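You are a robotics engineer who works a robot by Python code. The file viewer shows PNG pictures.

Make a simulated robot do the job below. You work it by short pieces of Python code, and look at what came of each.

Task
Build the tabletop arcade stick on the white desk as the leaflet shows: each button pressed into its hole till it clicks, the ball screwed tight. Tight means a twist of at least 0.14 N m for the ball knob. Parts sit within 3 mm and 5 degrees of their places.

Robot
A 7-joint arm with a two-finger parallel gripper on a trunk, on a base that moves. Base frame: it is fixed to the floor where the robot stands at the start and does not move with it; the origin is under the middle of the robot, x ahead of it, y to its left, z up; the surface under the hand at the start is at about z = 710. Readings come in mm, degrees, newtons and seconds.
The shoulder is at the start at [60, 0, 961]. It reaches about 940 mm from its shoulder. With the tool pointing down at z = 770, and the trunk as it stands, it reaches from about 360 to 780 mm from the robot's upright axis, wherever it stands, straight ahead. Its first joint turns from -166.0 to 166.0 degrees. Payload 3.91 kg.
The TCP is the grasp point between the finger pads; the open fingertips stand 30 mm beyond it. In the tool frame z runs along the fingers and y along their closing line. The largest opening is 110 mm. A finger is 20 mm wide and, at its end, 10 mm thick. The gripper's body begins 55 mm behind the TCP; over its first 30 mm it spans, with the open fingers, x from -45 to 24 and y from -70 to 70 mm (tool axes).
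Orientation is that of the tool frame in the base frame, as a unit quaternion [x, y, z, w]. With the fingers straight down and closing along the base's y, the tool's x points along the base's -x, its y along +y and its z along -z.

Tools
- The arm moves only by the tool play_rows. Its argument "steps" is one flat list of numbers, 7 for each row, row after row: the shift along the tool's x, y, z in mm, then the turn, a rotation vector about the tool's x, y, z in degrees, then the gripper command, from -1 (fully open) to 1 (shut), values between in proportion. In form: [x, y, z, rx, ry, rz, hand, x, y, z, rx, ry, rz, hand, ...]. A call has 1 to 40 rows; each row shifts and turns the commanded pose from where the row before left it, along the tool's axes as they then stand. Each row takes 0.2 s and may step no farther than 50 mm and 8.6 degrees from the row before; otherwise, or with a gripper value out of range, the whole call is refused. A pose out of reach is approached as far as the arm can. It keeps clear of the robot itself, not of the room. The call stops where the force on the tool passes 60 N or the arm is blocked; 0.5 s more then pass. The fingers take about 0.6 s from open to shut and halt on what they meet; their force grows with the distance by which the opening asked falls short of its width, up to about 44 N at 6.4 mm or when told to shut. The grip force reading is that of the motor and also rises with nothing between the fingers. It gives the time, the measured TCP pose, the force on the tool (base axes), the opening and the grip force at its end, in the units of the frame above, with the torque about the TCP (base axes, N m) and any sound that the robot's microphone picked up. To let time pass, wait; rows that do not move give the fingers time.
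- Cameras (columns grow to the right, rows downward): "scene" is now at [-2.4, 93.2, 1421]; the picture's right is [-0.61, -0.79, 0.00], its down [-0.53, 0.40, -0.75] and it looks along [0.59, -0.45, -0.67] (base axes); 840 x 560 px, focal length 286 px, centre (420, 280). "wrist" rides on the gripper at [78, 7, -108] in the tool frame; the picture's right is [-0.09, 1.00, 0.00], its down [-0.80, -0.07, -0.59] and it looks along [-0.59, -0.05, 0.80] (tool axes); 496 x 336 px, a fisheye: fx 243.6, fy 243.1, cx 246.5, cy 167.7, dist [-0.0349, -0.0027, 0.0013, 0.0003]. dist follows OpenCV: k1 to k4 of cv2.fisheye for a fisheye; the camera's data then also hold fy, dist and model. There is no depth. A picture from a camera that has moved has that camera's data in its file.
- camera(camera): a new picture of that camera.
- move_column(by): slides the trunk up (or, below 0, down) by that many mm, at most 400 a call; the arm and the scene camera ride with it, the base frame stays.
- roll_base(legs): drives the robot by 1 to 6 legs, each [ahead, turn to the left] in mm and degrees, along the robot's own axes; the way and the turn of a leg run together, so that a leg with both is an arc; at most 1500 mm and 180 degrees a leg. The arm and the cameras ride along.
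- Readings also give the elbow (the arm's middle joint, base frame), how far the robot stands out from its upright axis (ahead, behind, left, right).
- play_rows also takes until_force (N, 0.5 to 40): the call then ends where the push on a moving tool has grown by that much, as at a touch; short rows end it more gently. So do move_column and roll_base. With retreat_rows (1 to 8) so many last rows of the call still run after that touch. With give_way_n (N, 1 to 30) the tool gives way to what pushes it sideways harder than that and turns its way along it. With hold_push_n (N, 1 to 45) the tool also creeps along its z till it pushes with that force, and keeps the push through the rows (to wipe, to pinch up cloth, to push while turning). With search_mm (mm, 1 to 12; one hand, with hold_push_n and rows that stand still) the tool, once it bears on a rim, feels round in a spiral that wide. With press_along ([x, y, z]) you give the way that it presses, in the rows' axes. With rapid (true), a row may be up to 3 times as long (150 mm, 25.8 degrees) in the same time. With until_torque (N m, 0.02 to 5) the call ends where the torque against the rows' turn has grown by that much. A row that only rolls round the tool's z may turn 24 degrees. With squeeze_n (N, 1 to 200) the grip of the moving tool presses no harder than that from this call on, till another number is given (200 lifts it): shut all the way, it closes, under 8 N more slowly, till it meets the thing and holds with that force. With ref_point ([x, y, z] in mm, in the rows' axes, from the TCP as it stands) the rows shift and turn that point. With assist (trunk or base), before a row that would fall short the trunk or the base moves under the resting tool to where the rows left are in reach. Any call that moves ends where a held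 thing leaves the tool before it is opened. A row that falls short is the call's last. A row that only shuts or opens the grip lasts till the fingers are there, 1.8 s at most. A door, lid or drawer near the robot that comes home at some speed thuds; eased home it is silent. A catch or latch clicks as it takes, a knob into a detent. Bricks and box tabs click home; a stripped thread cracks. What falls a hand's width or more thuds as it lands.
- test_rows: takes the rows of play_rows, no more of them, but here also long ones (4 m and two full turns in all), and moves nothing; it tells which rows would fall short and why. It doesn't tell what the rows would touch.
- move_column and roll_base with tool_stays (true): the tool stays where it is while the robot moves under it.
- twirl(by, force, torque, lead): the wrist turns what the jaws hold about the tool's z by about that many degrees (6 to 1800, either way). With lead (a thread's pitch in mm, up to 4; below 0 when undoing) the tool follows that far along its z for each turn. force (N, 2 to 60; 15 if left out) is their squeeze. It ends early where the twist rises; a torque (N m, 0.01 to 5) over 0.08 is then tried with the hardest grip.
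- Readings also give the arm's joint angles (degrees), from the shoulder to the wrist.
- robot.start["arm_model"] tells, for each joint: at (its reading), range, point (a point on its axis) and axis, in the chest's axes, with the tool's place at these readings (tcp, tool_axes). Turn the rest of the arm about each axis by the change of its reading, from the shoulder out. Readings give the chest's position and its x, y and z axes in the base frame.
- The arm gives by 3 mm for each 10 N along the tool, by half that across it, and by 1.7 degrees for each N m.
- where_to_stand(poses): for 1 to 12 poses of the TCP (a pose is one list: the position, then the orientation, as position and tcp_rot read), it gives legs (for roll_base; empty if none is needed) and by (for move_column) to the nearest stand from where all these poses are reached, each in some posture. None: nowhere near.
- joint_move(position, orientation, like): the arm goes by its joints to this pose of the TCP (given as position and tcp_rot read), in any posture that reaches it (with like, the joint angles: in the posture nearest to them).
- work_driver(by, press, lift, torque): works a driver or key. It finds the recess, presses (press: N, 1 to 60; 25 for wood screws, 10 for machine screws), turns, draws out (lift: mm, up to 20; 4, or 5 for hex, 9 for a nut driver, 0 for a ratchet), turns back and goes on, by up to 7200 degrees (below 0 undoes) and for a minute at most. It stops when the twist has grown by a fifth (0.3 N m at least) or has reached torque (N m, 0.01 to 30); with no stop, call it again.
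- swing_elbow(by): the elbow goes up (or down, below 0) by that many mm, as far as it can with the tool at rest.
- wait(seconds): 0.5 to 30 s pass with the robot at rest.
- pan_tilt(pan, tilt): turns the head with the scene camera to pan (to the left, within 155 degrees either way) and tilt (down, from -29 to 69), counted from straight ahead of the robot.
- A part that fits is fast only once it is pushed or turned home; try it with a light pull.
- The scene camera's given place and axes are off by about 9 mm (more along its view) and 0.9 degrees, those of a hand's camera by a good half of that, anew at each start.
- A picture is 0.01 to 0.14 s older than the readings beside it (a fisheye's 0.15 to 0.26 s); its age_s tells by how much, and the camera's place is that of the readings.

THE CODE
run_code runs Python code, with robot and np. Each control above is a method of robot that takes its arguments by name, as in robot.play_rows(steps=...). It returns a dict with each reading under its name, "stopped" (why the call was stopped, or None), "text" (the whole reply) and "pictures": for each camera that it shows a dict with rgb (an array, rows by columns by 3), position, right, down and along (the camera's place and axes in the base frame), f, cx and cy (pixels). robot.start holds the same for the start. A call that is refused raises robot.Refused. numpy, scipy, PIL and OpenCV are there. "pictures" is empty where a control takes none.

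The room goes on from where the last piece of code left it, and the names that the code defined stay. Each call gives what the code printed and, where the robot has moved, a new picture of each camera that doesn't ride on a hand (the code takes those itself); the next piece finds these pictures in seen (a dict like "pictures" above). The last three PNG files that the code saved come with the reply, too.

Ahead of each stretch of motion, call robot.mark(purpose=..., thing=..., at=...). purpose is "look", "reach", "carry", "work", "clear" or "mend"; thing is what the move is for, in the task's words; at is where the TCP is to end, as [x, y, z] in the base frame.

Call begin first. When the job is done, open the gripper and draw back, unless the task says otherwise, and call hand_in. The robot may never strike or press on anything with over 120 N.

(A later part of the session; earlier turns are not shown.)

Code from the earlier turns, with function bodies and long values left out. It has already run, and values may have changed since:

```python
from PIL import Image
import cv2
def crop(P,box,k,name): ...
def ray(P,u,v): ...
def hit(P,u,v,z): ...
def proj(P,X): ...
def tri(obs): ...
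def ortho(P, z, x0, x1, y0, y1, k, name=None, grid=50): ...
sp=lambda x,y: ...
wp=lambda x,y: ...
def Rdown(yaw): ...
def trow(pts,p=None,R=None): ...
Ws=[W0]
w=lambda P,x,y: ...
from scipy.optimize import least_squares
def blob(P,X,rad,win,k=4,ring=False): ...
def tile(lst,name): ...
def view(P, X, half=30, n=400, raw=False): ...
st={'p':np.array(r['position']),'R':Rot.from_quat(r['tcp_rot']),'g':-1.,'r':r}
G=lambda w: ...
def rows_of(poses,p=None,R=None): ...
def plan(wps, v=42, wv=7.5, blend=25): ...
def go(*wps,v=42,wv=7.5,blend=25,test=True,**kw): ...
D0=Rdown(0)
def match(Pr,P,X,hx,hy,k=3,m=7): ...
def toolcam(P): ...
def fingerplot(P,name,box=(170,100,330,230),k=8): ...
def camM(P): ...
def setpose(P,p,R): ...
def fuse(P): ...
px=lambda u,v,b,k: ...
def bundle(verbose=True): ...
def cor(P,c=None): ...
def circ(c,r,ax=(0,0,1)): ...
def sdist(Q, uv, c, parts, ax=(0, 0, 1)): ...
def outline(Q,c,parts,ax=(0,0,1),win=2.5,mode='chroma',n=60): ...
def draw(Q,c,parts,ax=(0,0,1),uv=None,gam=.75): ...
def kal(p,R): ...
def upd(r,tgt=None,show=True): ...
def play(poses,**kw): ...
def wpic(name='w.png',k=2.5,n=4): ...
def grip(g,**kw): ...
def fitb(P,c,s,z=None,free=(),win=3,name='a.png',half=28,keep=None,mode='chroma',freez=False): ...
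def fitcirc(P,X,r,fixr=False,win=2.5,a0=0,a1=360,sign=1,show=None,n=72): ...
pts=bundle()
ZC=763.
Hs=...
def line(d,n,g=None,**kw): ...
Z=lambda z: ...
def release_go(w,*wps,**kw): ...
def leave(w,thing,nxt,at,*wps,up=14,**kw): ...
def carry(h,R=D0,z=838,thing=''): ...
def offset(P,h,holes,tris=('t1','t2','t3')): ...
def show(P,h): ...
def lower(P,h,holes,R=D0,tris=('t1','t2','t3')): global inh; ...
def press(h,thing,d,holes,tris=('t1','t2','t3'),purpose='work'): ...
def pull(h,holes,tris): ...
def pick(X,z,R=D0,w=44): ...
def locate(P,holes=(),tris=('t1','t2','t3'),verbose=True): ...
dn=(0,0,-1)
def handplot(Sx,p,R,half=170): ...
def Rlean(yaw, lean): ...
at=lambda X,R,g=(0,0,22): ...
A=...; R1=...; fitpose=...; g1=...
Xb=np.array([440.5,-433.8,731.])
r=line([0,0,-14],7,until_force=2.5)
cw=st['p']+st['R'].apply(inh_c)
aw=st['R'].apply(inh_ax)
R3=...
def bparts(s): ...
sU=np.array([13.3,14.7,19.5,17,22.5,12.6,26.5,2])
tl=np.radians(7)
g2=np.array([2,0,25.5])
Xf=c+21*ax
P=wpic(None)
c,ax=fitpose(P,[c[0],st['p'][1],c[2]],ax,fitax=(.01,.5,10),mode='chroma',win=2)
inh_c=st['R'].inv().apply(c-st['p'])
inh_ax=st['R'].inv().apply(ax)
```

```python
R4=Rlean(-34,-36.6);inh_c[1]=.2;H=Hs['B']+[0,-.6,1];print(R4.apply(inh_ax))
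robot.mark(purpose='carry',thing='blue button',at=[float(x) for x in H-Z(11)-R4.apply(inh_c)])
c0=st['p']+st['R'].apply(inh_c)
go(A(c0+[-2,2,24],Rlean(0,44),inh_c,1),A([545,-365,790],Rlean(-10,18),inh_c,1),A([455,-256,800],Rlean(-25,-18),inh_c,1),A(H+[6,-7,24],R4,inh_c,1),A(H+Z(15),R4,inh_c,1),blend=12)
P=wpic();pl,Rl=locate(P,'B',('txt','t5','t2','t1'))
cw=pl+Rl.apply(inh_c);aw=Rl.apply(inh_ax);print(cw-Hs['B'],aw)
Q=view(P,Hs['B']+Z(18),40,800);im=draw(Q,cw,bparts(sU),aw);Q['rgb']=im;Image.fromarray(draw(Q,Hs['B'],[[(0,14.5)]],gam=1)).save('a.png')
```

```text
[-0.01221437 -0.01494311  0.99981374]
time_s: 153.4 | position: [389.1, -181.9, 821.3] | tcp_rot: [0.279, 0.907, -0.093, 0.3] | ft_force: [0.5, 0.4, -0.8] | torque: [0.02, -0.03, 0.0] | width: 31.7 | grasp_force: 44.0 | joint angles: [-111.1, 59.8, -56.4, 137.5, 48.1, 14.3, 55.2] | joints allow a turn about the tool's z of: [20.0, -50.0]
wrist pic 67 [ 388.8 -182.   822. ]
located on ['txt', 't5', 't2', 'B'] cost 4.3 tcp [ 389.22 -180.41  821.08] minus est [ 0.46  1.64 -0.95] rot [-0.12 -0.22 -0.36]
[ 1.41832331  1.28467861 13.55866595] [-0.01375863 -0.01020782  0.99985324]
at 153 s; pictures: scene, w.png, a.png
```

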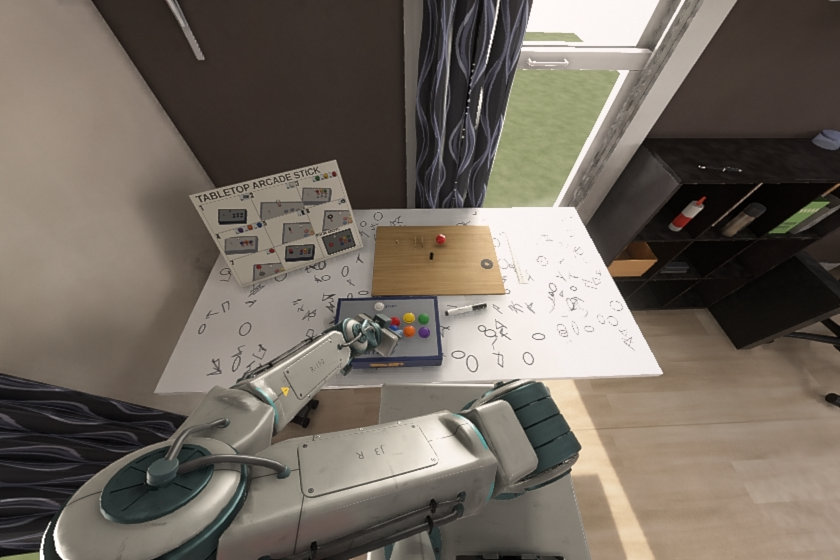

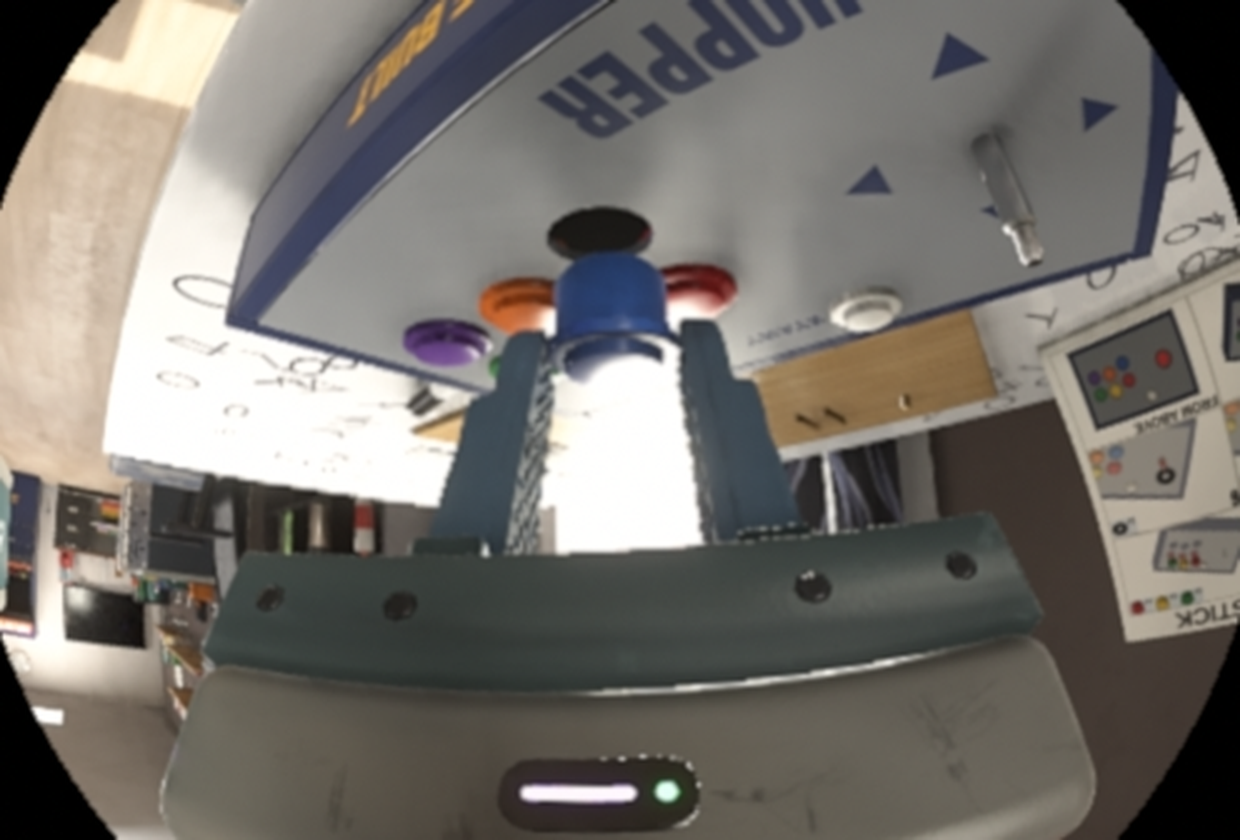

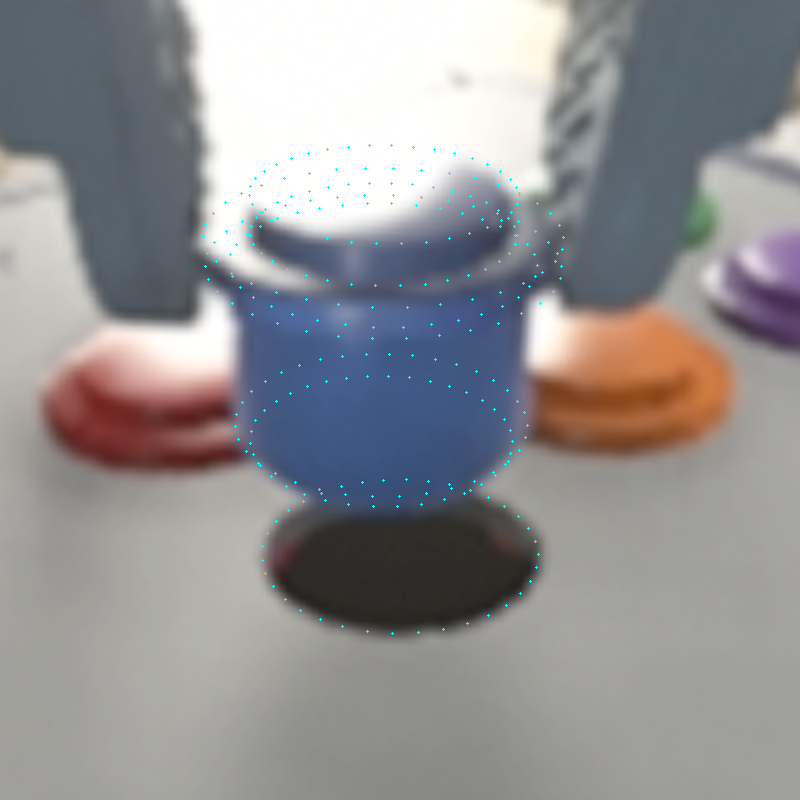

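```python
W67=P;TB=('txt','t5','t2')
go((st['p']+Hs['B']+Z(2.5)-cw,st['R'],1),v=12)
P=wpic(None);pl,Rl=locate(P,'',TB);cw=pl+Rl.apply(inh_c);d=Hs['B']-cw;print(d)
def showB(P,cw,aw,name):
    Q=view(P,Hs['B']+Z(12),36,720);Q['rgb']=draw(Q,cw,bparts(sU),aw);Image.fromarray(draw(Q,Hs['B'],[[(0,14.5)]],gam=1)).save(name)
showB(P,cw,aw,'b.png')
if np.abs(d[:2]).max()<2:
    p=st['p']+[d[0]*.7,d[1]*.7,0]
    r=play([(p+Z(z),st['R'],1) for z in (-1,-3,-6,-10,d[2]-11.5)],until_force=6)
    P=wpic(None);pl,Rl=locate(P,'',TB);cw=pl+Rl.apply(inh_c);print(Hs['B']-cw);showB(P,cw,aw,'a.png')
```

```text
time_s: 154.4 | position: [388.6, -183.6, 812.5] | tcp_rot: [0.278, 0.908, -0.093, 0.3] | ft_force: [0.6, -1.1, 0.8] | torque: [-0.03, 0.02, -0.04] | width: 31.7 | grasp_force: 43.6 | joint angles: [-109.9, 60.4, -54.1, 137.2, 49.1, 12.8, 55.4] | joints allow a turn about the tool's z of: [30.0, -40.0]
wrist pic 68 [ 387.8 -183.   811.6]
located on ['t5', 't2'] cost 2.0 tcp [ 387.09 -180.96  810.2 ] minus est [-0.7   2.09 -1.36] rot [-0.14 -0.06 -0.2 ]
[ 0.82441113 -0.83795471 -2.63921109]
time_s: 155.7 | position: [388.2, -184.0, 798.2] | tcp_rot: [0.278, 0.907, -0.092, 0.301] | ft_force: [2.6, -0.8, -0.2] | torque: [-0.03, -0.07, 0.01] | width: 31.7 | grasp_force: 43.8 | joint angles: [-108.0, 61.3, -51.4, 136.8, 50.2, 10.7, 55.4] | joints allow a turn about the tool's z of: [50.0, -40.0]
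wrist pic 69 [ 388.5 -183.7  797.7]
located on ['t5', 't2'] cost 2.6 tcp [ 387.47 -182.26  798.4 ] minus est [-1.04  1.41  0.66] rot [-0.04 -0.31 -0.06]
[0.25407647 0.60128437 9.08840317]
at 156 s; pictures: scene, b.png, a.png
```

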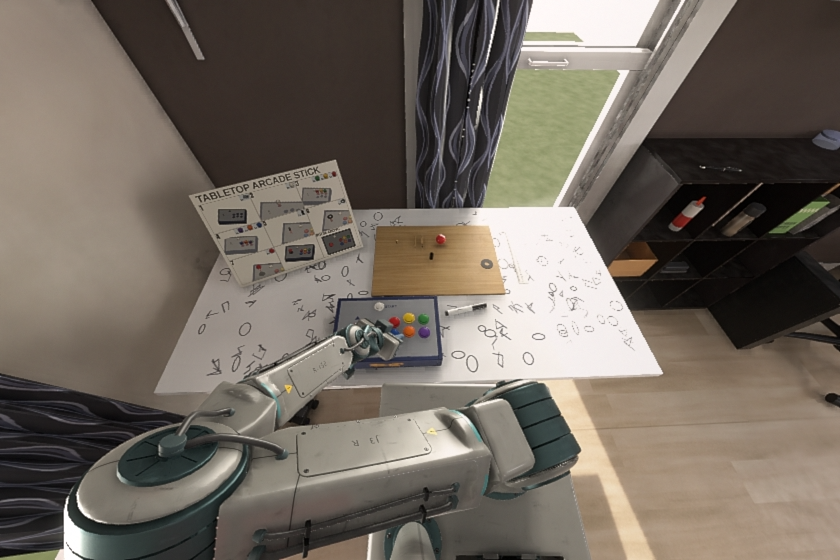

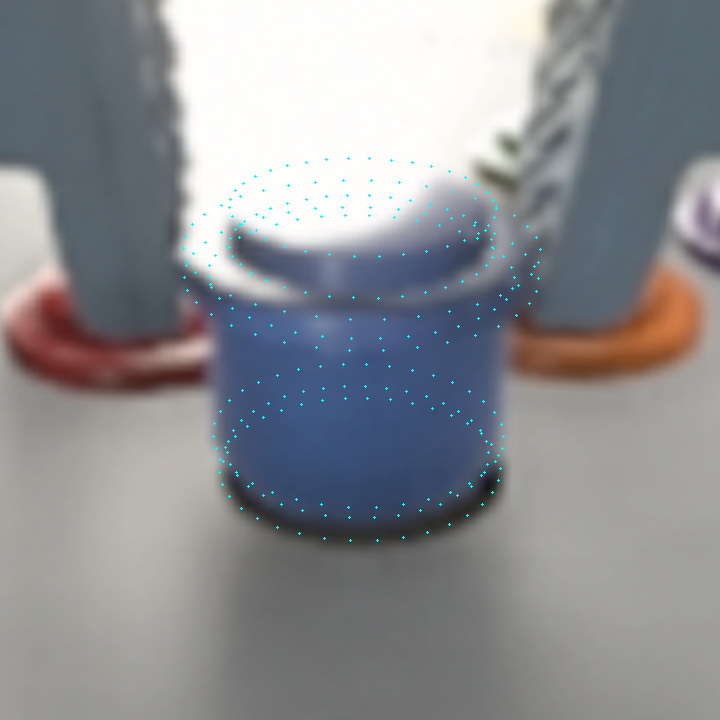

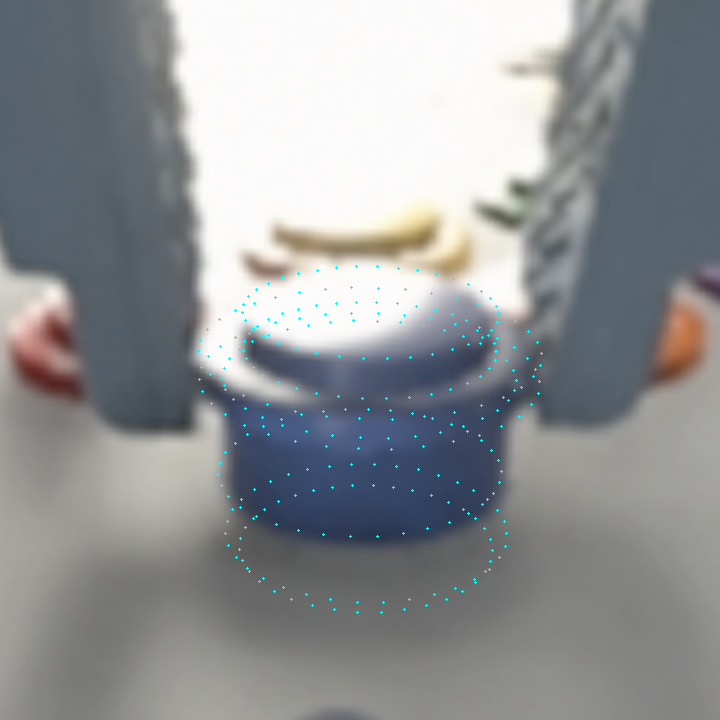

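```python
robot.mark(purpose='clear',thing='blue button',at=[float(x) for x in st['p']])
grip(G(42));P=wpic(None);crop(P,(170,70,330,190),6,'b.png')
Rb=Rdown(-34);t=np.r_[Hs['B'][:2]+[0.2,-1.2],798.8]
robot.mark(purpose='reach',thing='blue button',at=[float(x) for x in t])
g3=np.array([0,0,30.])
go(A(t+Z(-30+6),Rlean(-34,-16),g3,G(42)),(t,Rb,G(42)),wv=6,blend=6)
P=wpic(None);locate(P,'',TB);show(P,'B')
```

```text
time_s: 156.3 | position: [387.9, -183.7, 797.9] | tcp_rot: [0.278, 0.907, -0.092, 0.301] | ft_force: [-0.7, 0.2, 0.2] | mean force: [0.62, -0.15, -0.31] | torque: [0.02, -0.02, -0.01] | width: 42.0 | grasp_force: 0.2 | joint angles: [-108.0, 61.3, -51.3, 136.8, 50.3, 10.6, 55.4] | joints allow a turn about the tool's z of: [50.0, -40.0]
wrist pic 70 [ 388.5 -183.6  797.8]
time_s: 158.5 | position: [399.5, -189.8, 798.8] | tcp_rot: [0.292, 0.956, 0.002, 0.003] | ft_force: [0.9, -0.1, 1.2] | torque: [0.01, -0.03, -0.03] | width: 42.0 | grasp_force: 0.0 | joint angles: [-51.7, 36.6, -14.9, 135.7, 46.7, 12.0, 27.2] | joints allow a turn about the tool's z of: [170.0, -310.0]
wrist pic 71 [ 399.6 -190.3  799. ]
located on ['txt', 't5', 't2'] cost 2.4 tcp [ 398.8  -188.61  798.18] minus est [-0.85  1.68 -0.78] rot [ 0.13  0.05 -0.39]
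at 159 s; pictures: scene, b.png, a.png
```

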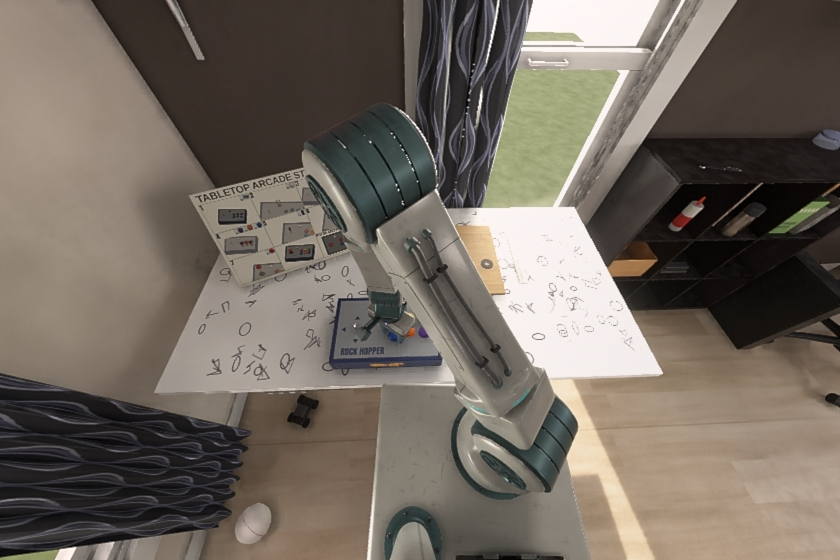

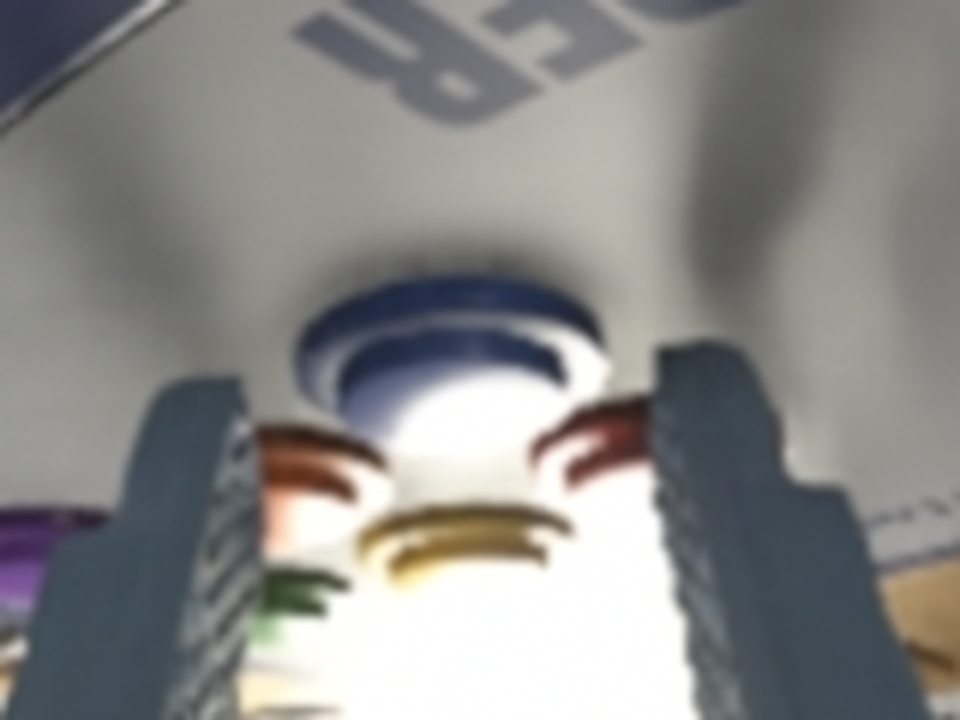

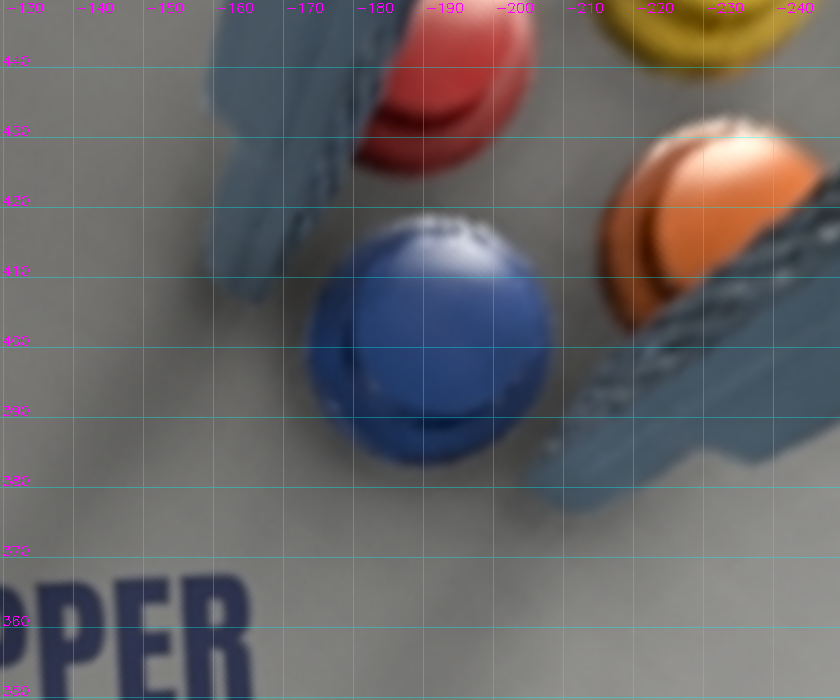

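```python
p=st['p'].copy()
play([(p+[.2,-.2,-.7],Rb,G(42)),(p+[.3,-.3,-1.3],Rb,G(42))])
P=wpic(None);pl,_=locate(P,'',TB)
if pl[2]<797.7:
    grip(1.)
    robot.mark(purpose='work',thing='blue button',at=[399.8,-190.5,796.])
    pc=st['p'].copy()
    r=line([0,0,-10],5,until_force=16)
    P=wpic(None);locate(P,'',TB);show(P,'B')
    if not r['stopped']: st['p']=pc+[0,0,-10]
    elif 'snap' in r['text']: print(pull('B','',TB))
```

```text
time_s: 159.1 | position: [399.8, -190.1, 797.4] | tcp_rot: [0.292, 0.956, 0.001, 0.002] | ft_force: [0.3, -0.1, -0.6] | torque: [0.02, 0.01, 0.03] | width: 42.0 | grasp_force: 0.1 | joint angles: [-51.1, 36.8, -14.5, 135.6, 46.8, 11.7, 26.8] | joints allow a turn about the tool's z of: [170.0, -310.0]
wrist pic 72 [ 399.8 -190.4  797.6]
located on ['txt', 't5', 't2'] cost 2.8 tcp [ 398.86 -189.11  797.35] minus est [-0.98  1.32 -0.2 ] rot [ 0.2   0.07 -0.43]
time_s: 160.4 | position: [399.7, -190.3, 797.1] | tcp_rot: [0.294, 0.956, 0.0, 0.002] | ft_force: [-0.8, 0.0, 0.2] | mean force: [-0.08, -0.27, 0.14] | torque: [-0.02, 0.02, 0.02] | width: 31.5 | grasp_force: 43.4 | joint angles: [-51.4, 37.0, -14.9, 135.6, 46.8, 12.0, 27.2] | joints allow a turn about the tool's z of: [170.0, -310.0]
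time_s: 161.9 | position: [399.3, -191.7, 796.5] | tcp_rot: [0.294, 0.956, -0.001, 0.002] | ft_force: [0.8, 0.0, 0.5] | torque: [-0.05, 0.03, -0.03] | width: 31.5 | grasp_force: 43.4 | joint angles: [-51.2, 37.1, -14.6, 135.6, 46.9, 11.7, 27.1] | joints allow a turn about the tool's z of: [170.0, -310.0] | heard: snap | stopped in row 5: the force on the tool changed by as much as was asked; the commanded pose now lies on the row's line, as far along as the tool got
wrist pic 73 [ 399.1 -191.3  796.1]
located on ['txt', 't5', 't2'] cost 1.2 tcp [ 399.18 -190.36  795.  ] minus est [ 0.07  0.97 -1.08] rot [ 0.1   0.04 -0.25]
time_s: 162.8 | position: [399.3, -191.7, 796.5] | tcp_rot: [0.294, 0.956, -0.001, 0.003] | ft_force: [-0.6, -0.3, 1.0] | torque: [-0.07, 0.04, 0.0] | width: 31.5 | grasp_force: 43.3 | joint angles: [-51.2, 37.1, -14.6, 135.6, 46.9, 11.7, 27.1] | joints allow a turn about the tool's z of: [170.0, -310.0] | stopped in row 2: the force on the tool changed by as much as was asked; the commanded pose now lies on the row's line, as far along as the tool got
wrist pic 74 [ 399.1 -191.3  796. ]
located on ['txt', 't5', 't2'] cost 1.5 tcp [ 399.15 -190.33  795.04] minus est [ 0.08  1.01 -1.01] rot [ 0.11  0.05 -0.29]
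holds
at 163 s; pictures: scene, a.png
```

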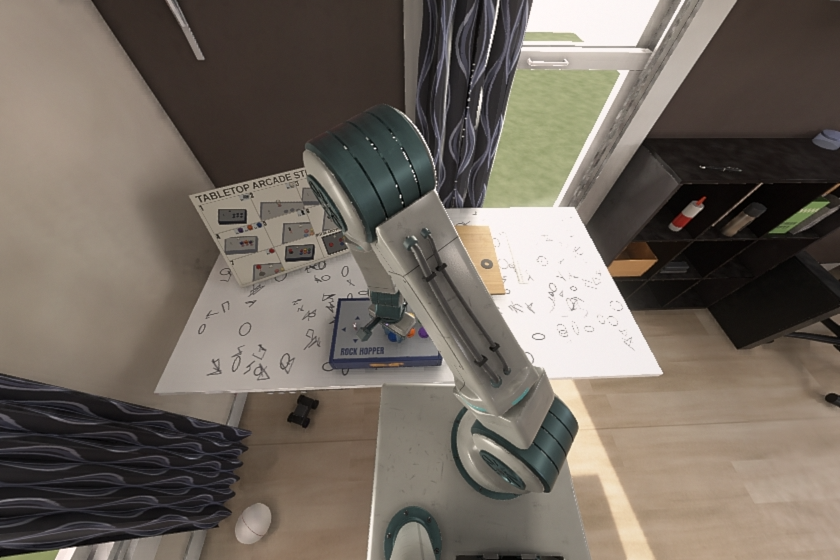

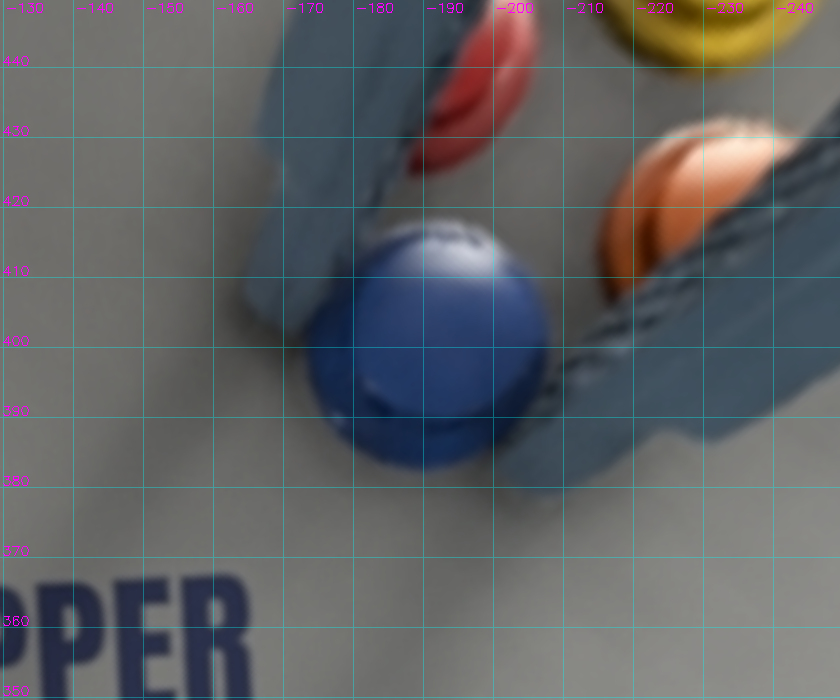

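```python
SH=np.array([(pts['t2'][0]+pts['t3'][0])/2,(pts['t2'][1]+pts['t3'][1])/2,ZC]);print(SH)
def ruler(Q,c,hs,rs=(),col=(255,255,0)):
    im=(255*(Q['rgb']/255.)**.7).astype(np.uint8)
    for h in hs:
        u=proj(Q,c+Z(h));cv2.circle(im,(int(round(u[0])),int(round(u[1]))),1,(255,0,0),-1)
        for r_ in rs:
            for s_ in(-1,1):
                u=proj(Q,c+Z(h)+s_*r_*Q['right']);cv2.circle(im,(int(round(u[0])),int(round(u[1]))),1,col,-1)
        cv2.putText(im,str(h),(int(u[0])+14,int(u[1])+4),0,.4,col,1)
    return im
tile([ruler(view(Ws[i],SH+Z(18),26,620),SH,range(0,45,5),(5,))[:,150:470] for i in (67,69,24,19,10)],'a.png')
SL=np.array([724,-301,717.])
tile([ruler(view(Ws[i],SL+Z(14),26,620),SL,range(0,40,5),(6.5,))[:,150:470] for i in (62,26,27,44,51)],'b.png')
BA=np.array([803,-331,717.]);WA=np.array([699,-497.5,717.])
tile([ruler(view(Ws[i],BA+Z(17),26,330),BA,range(0,40,5),(17.5,)) for i in (62,7,16)]+[ruler(view(Ws[i],WA,26,330),WA,(0,),(7.5,21)) for i in (62,27)],'c.png')
```

```text
[419.59795379 -82.58261568 763.        ]
at 163 s; pictures: a.png, b.png, c.png
```

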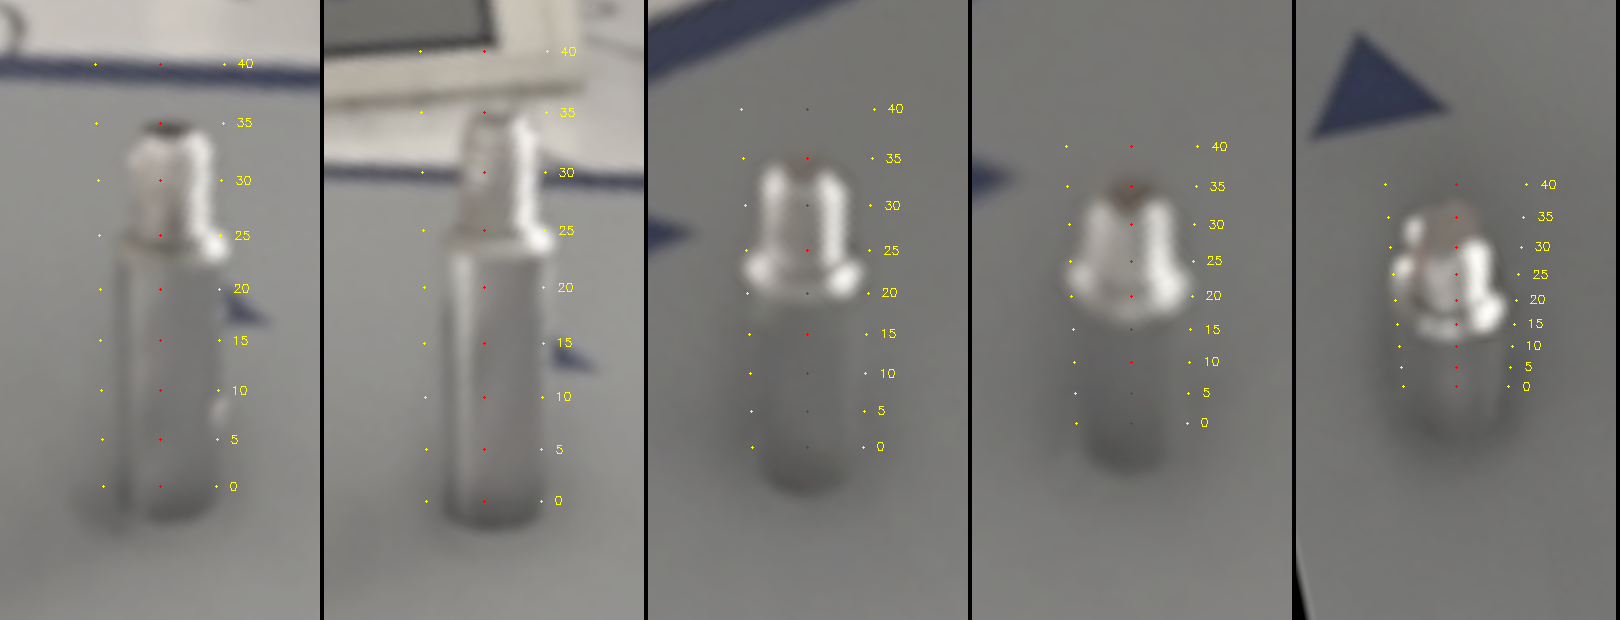

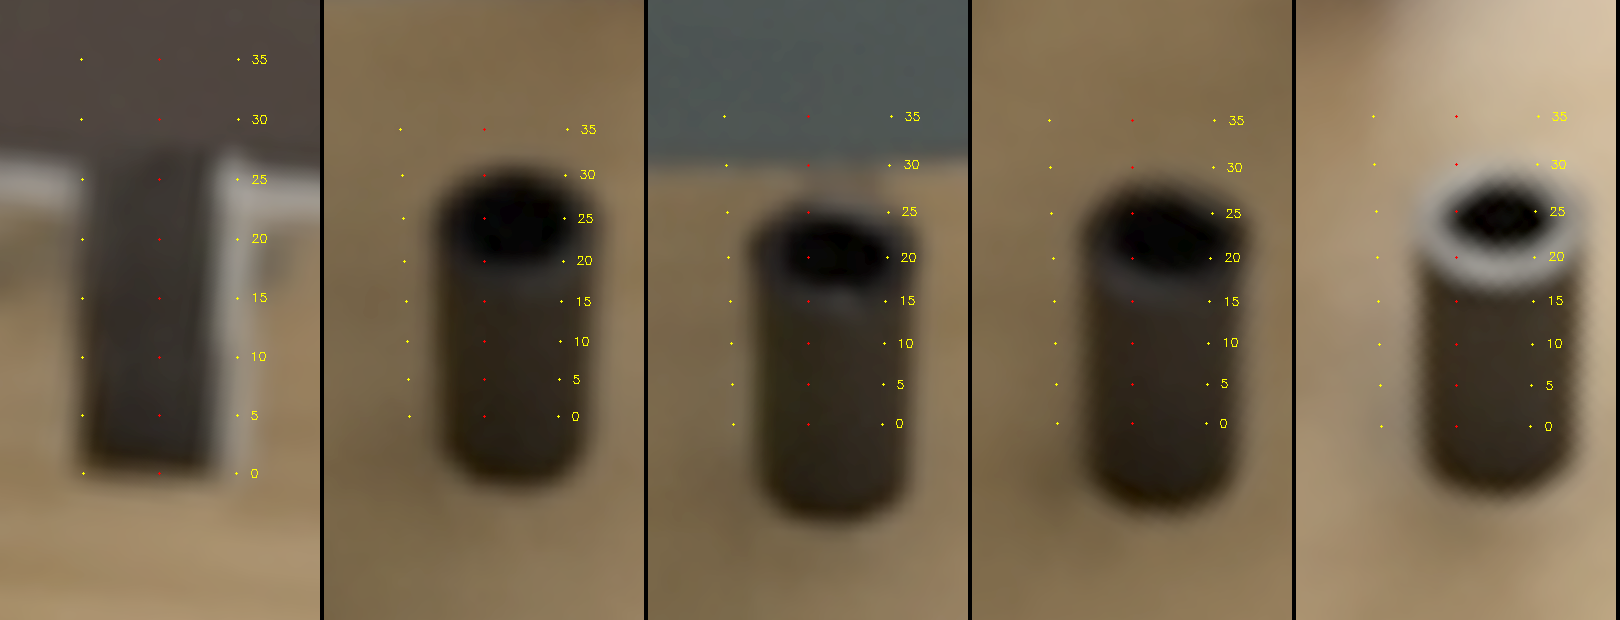

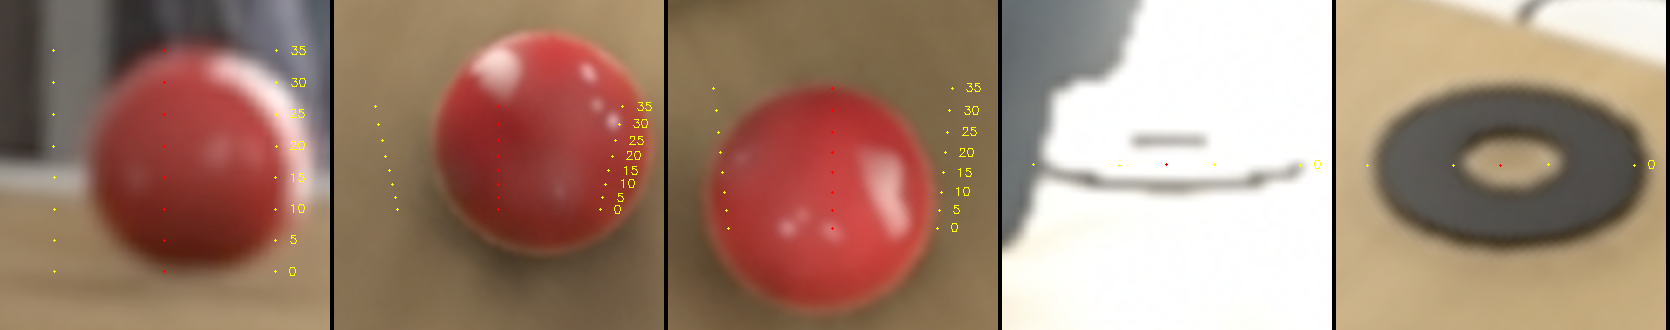

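```python
c=np.array([721.5,-303.5,0]);Rs_=Rdown(-12);ZS=762.
leave(40,'blue button','shaft sleeve',c+Z(ZS),([436,-203,823],Rdown(-31),G(36)),(c+[-26,9,803],Rs_,G(28)),(c+Z(787),Rs_,G(28)),blend=10,up=16)
P=wpic()
def fitparts(P,c,parts,ax=(0,0,1),half=20,win=2.5,mode='int',zs=.02,name='a.png',keep=None,hm=12):
    c=np.array(c,float);c0=c.copy();ax=np.array(ax,float);dr=0
    for it in range(3):
        Q=view(P,c+hm*ax,half,600);uv=outline(Q,c,parts,ax=ax,win=win if it<2 else min(win,1.5),mode=mode)
        if keep is not None: uv=uv[keep(uv)]
        f=lambda x:np.r_[(sdist(Q,uv,x[:3],parts,ax)-x[3]*300/half)/Q['f']*243/.3,(x[2]-c0[2])/zs,x[3]/.3]
        o=least_squares(f,np.r_[c,dr],loss='soft_l1');c=o.x[:3];dr=o.x[3]
    print('fit',c.round(2),'dr',round(dr,2),round(o.cost,1),len(uv))
    if name: Image.fromarray(draw(Q,c,parts,ax,uv)).save(name)
    return c
pS=[[(0,6.4),(24,6.4)]]
X=fitparts(P,c+Z(717),pS,win=3.5)
```

```text
time_s: 163.4 | position: [398.6, -189.9, 795.0] | tcp_rot: [0.294, 0.956, -0.001, 0.003] | ft_force: [0.2, 0.2, 1.1] | mean force: [0.42, -0.18, -0.04] | torque: [0.03, -0.01, -0.02] | width: 40.5 | grasp_force: 0.0 | joint angles: [-51.5, 37.1, -14.7, 135.6, 46.9, 11.7, 27.4] | joints allow a turn about the tool's z of: [170.0, -310.0]
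time_s: 166.3 | position: [720.4, -303.1, 783.8] | tcp_rot: [0.107, 0.994, 0.001, -0.003] | ft_force: [-0.1, -0.5, 0.8] | torque: [0.04, -0.03, 0.05] | width: 28.4 | grasp_force: 0.1 | joint angles: [-22.8, 60.1, -21.5, 80.6, 27.1, 44.8, 3.5] | joints allow a turn about the tool's z of: [190.0, -230.0]
wrist pic 75 [ 721.2 -302.6  784.7]
fit [ 720.47 -302.    717.  ] dr 0.68 37.6 60
at 166 s; pictures: scene, w.png, a.png
```

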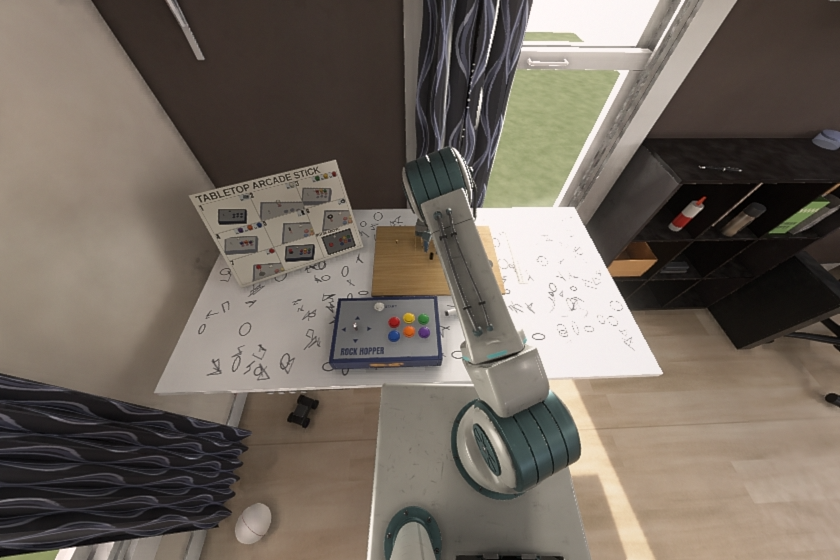

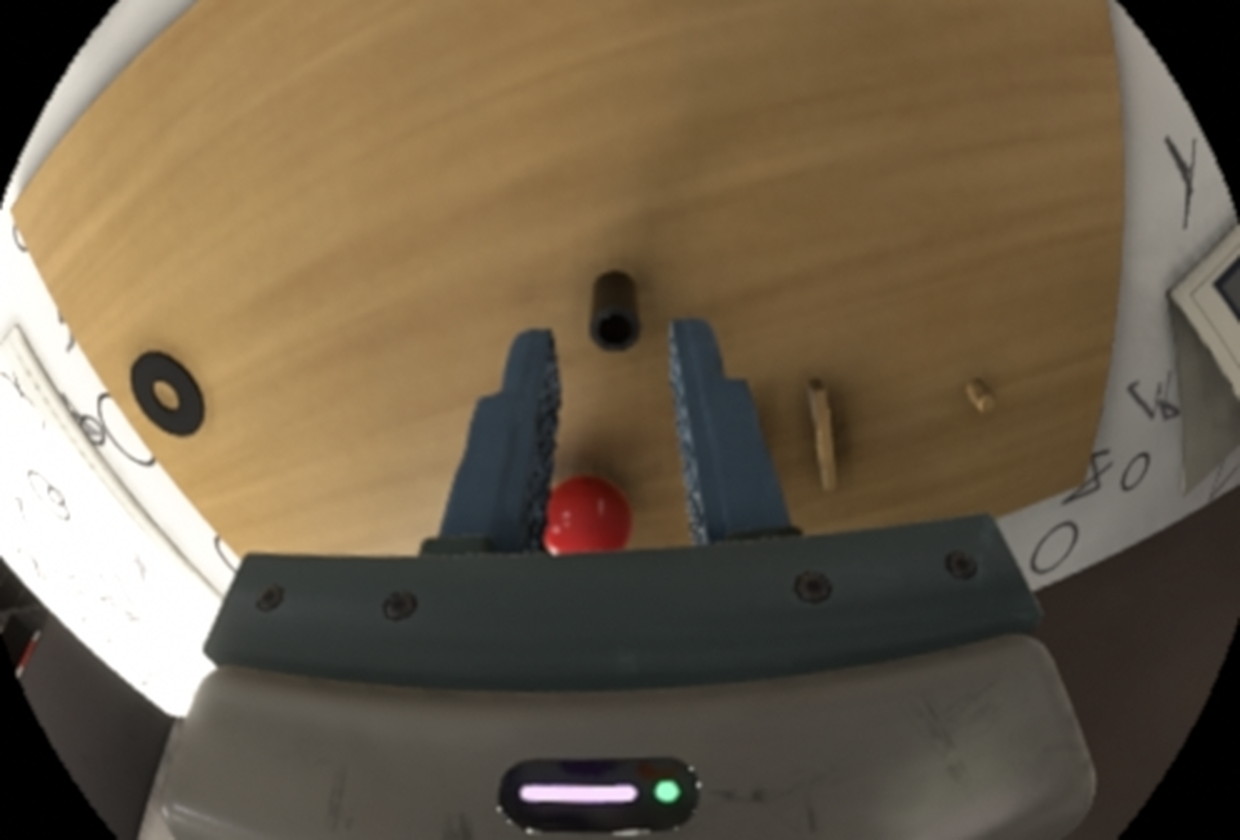

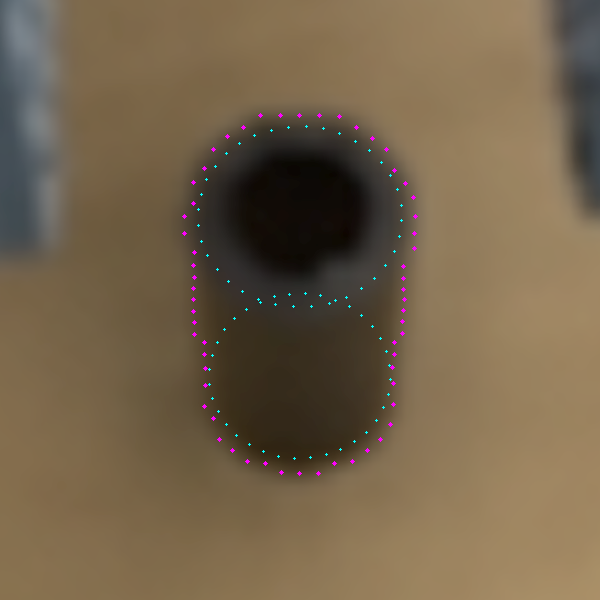

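```python
W75=P;pS=[[(0,7),(24,7)]]
go(([X[0],X[1],ZS],Rs_,G(24)),v=18)
P=wpic(None);X=fitparts(P,X,pS,name=None);print(st['R'].inv().apply(X-st['p']))
grip(1.,squeeze_n=25);P=wpic(None);X=fitparts(P,np.r_[st['p'][:2],717],pS,name='b.png',keep=lambda uv:np.abs(uv[:,1]-300)>120)
inS=st['R'].inv().apply(X-st['p']);print(inS)
SH=np.array([419.3,-82.7,ZC])
if 10<st['r']['width']<15:
    p=st['p'].copy();t=np.r_[SH[:2]+[0,-.8],866]
    robot.mark(purpose='carry',thing='shaft sleeve',at=[419.3,-83.5,809])
    go((p+Z(18),None,1),([645,-247,838],Rdown(-9),1),(t+[20,-14,6],D0,1),(t,D0,1),blend=16)
    TS=('t5','t2','t3','t1','txt','rock')
    P=wpic();pl,Rl=locate(P,'',TS)
    pSh=[[(0,4.25),(24,4.25)],[(24,3),(34.5,3)]]
    def showS(P,cw,parts,name='a.png',half=32,h=35):
        Q=view(P,SH+Z(h),half,800);Q['rgb']=draw(Q,cw,parts);Image.fromarray(draw(Q,SH,[[(0,4.25),(34.5,3)]],gam=1)).save(name)
    showS(P,pl+Rl.apply(inS),pS)
```

```text
time_s: 167.5 | position: [720.8, -303.0, 762.4] | tcp_rot: [0.101, 0.995, 0.001, 0.001] | ft_force: [1.1, 0.2, 0.0] | torque: [-0.01, 0.05, 0.03] | width: 25.4 | grasp_force: 0.1 | joint angles: [-22.3, 62.2, -20.5, 80.3, 27.5, 42.3, 2.7] | joints allow a turn about the tool's z of: [190.0, -230.0]
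wrist pic 76 [ 720.7 -302.1  762.5]
fit [ 719.84 -302.4   717.  ] dr -0.01 80.6 60
[ 0.83767945 -0.55935068 45.54144454]
time_s: 168.5 | position: [721.1, -302.7, 762.6] | tcp_rot: [0.101, 0.995, 0.0, 0.001] | ft_force: [-0.6, -0.2, 0.7] | mean force: [0.08, -0.02, -0.01] | torque: [0.02, 0.01, 0.01] | width: 12.6 | grasp_force: 22.0 | joint angles: [-22.3, 62.2, -20.5, 80.2, 27.5, 42.4, 2.8] | joints allow a turn about the tool's z of: [190.0, -230.0]
wrist pic 77 [ 720.9 -302.   762.8]
fit [ 720.78 -301.83  717.  ] dr 0.53 15.6 28
[ 0.22965654  0.05607106 45.79974293]
time_s: 171.6 | position: [419.4, -84.6, 864.7] | tcp_rot: [0.002, 1.0, -0.002, -0.001] | ft_force: [-0.3, -0.5, 0.5] | torque: [0.04, -0.01, 0.02] | width: 12.5 | grasp_force: 21.9 | joint angles: [-65.2, 33.6, -21.3, 119.8, 23.1, 30.8, 26.8] | joints allow a turn about the tool's z of: [180.0, -280.0]
wrist pic 78 [419.9 -84.  865.4]
located on ['t5', 't2', 't3', 'txt', 'rock'] cost 2.2 tcp [419.52 -83.03 864.47] minus est [-0.37  0.99 -0.98] rot [ 0.22  0.07 -0.43]
at 172 s; pictures: scene, b.png, w.png, a.png
```

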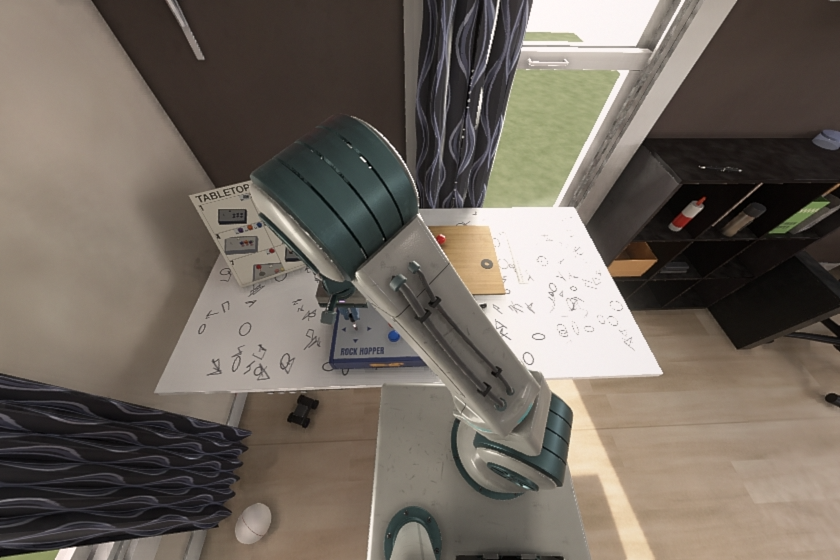

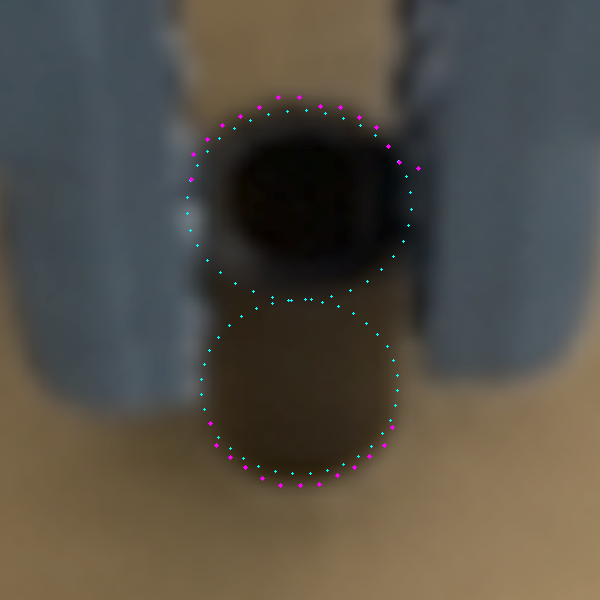

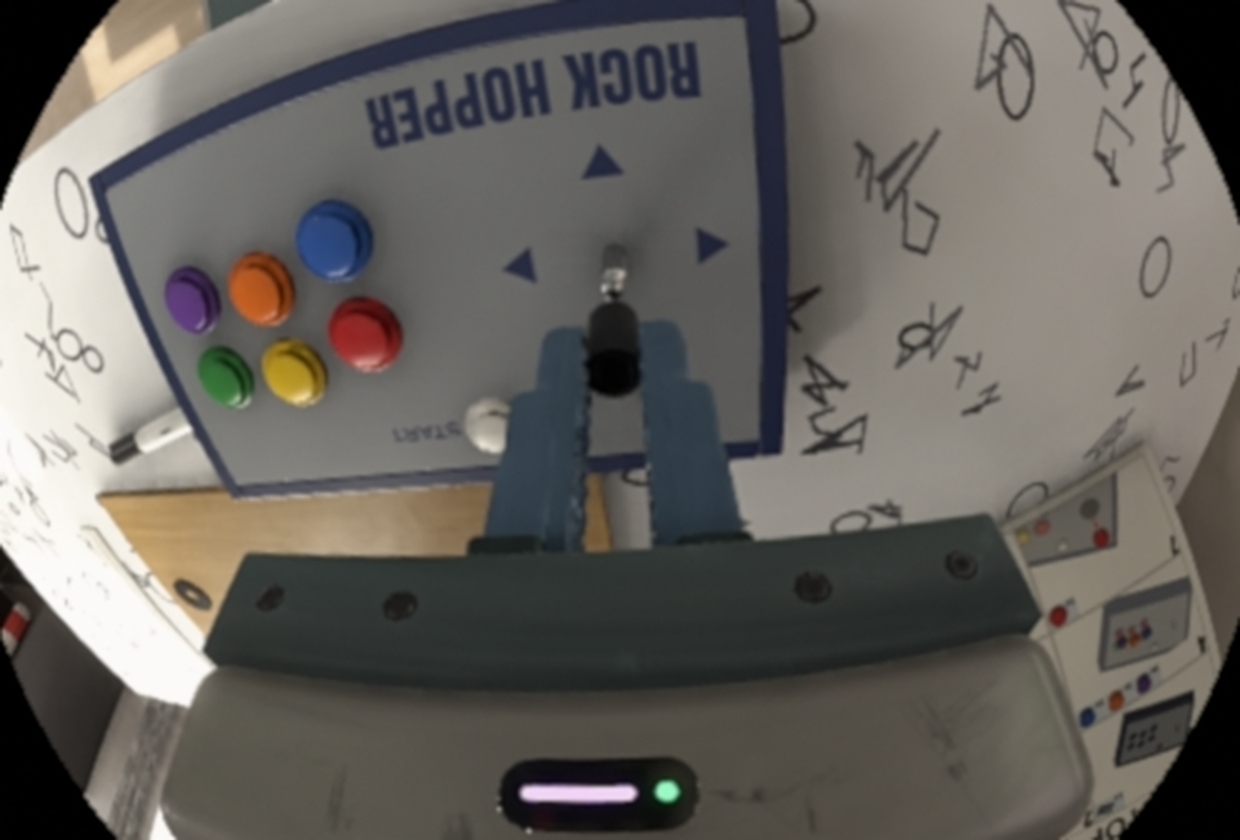

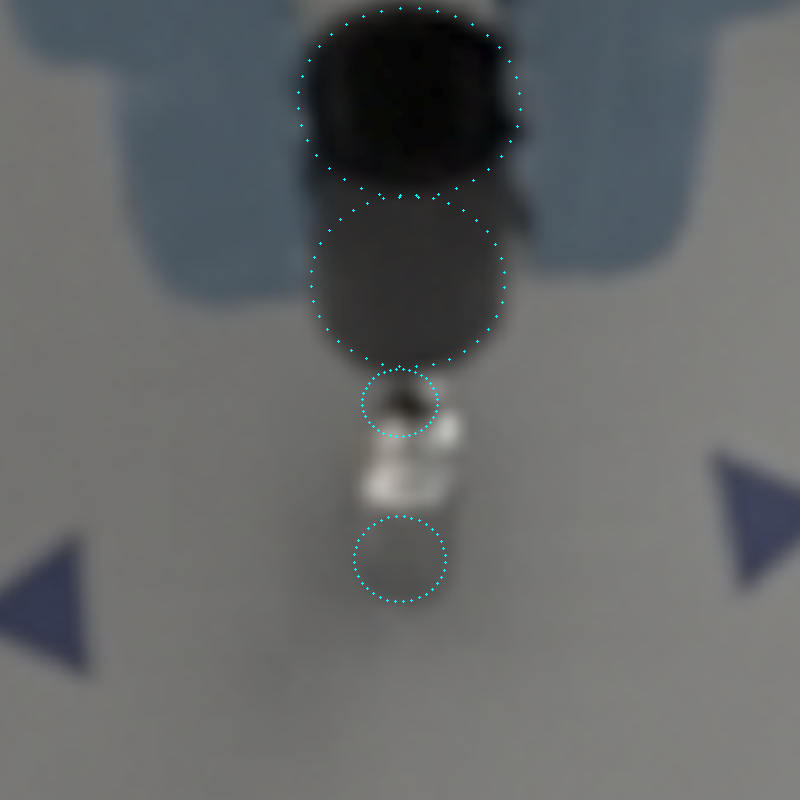

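```python
W78=P;SH=np.array([419.3,-82.9,ZC]);inS[0]=.45
d=SH+Z(38)-(pl+Rl.apply(inS));print(d)
go((st['p']+d,D0,1),v=16)
P=wpic(None);pl,Rl=locate(P,'',TS);d=SH-(pl+Rl.apply(inS));print(d);showS(P,pl+Rl.apply(inS),pS,'b.png')
if np.abs(d[:2]).max()<2:
    p=st['p']+[d[0]*.8,d[1]*.8,0]
    r=play([(p+Z(z),st['R'],1) for z in (-1,-4,-8,d[2]+27)],until_force=5)
    P=wpic(None);pl,Rl=locate(P,'',TS);d=SH-(pl+Rl.apply(inS));print(d)
    if not r['stopped']:
        p=st['p']+[d[0]*.8,d[1]*.8,0]
        r=play([(p+Z(z),st['R'],1) for z in (-1,-3,-6,-11,-16,-21,-24,-26.5,-29,-31)],until_force=6)
        P=wpic(None);pl,Rl=locate(P,'',TS);d=SH-(pl+Rl.apply(inS));print(d)
    showS(P,pl+Rl.apply(inS),pS,h=20)
```

```text
[  0.36960233   0.37394129 -17.66987552]
time_s: 172.5 | position: [420.1, -84.7, 846.8] | tcp_rot: [0.002, 1.0, 0.002, 0.001] | ft_force: [0.3, 0.5, -0.3] | torque: [0.01, -0.03, -0.04] | width: 12.5 | grasp_force: 21.8 | joint angles: [-63.9, 35.4, -19.5, 120.4, 24.6, 27.6, 25.6] | joints allow a turn about the tool's z of: [180.0, -280.0]
wrist pic 79 [420.1 -83.7 847.4]
located on ['t5', 't2', 't3', 'txt', 'rock'] cost 2.4 tcp [418.8  -82.31 847.15] minus est [-1.26  1.43 -0.28] rot [ 0.06  0.08 -0.28]
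[  0.95355274  -0.66825209 -38.34599047]
time_s: 173.7 | position: [419.5, -84.2, 837.7] | tcp_rot: [0.001, 1.0, 0.002, 0.001] | ft_force: [0.7, -0.5, 0.1] | torque: [0.03, 0.03, -0.01] | width: 12.5 | grasp_force: 22.4 | joint angles: [-62.9, 36.8, -18.4, 120.3, 25.3, 26.2, 24.9] | joints allow a turn about the tool's z of: [180.0, -280.0]
wrist pic 80 [420.7 -84.2 836.9]
located on ['t5', 't2', 't3', 'txt', 'rock'] cost 3.0 tcp [419.87 -82.38 836.77] minus est [-0.87  1.81 -0.15] rot [ 0.08  0.05 -0.4 ]
[ -0.18251186  -0.60613013 -27.97191763]
time_s: 176.6 | position: [420.0, -84.4, 807.9] | tcp_rot: [0.002, 1.0, 0.002, 0.002] | ft_force: [0.6, 0.2, 0.8] | torque: [0.0, -0.02, -0.03] | width: 12.5 | grasp_force: 22.4 | joint angles: [-61.6, 40.6, -16.9, 119.9, 28.9, 23.0, 21.6] | joints allow a turn about the tool's z of: [180.0, -280.0] | stopped in row 10: the force on the tool changed by as much as was asked; the commanded pose now lies on the row's line, as far along as the tool got
wrist pic 81 [420.1 -83.9 808.3]
located on ['t5', 't2', 't3', 'txt', 'rock'] cost 3.5 tcp [419.78 -83.02 807.47] minus est [-0.36  0.84 -0.86] rot [ 0.19  0.02 -0.44]
[-0.16736902  0.0703417   1.32718905]
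at 177 s; pictures: scene, b.png, a.png
```

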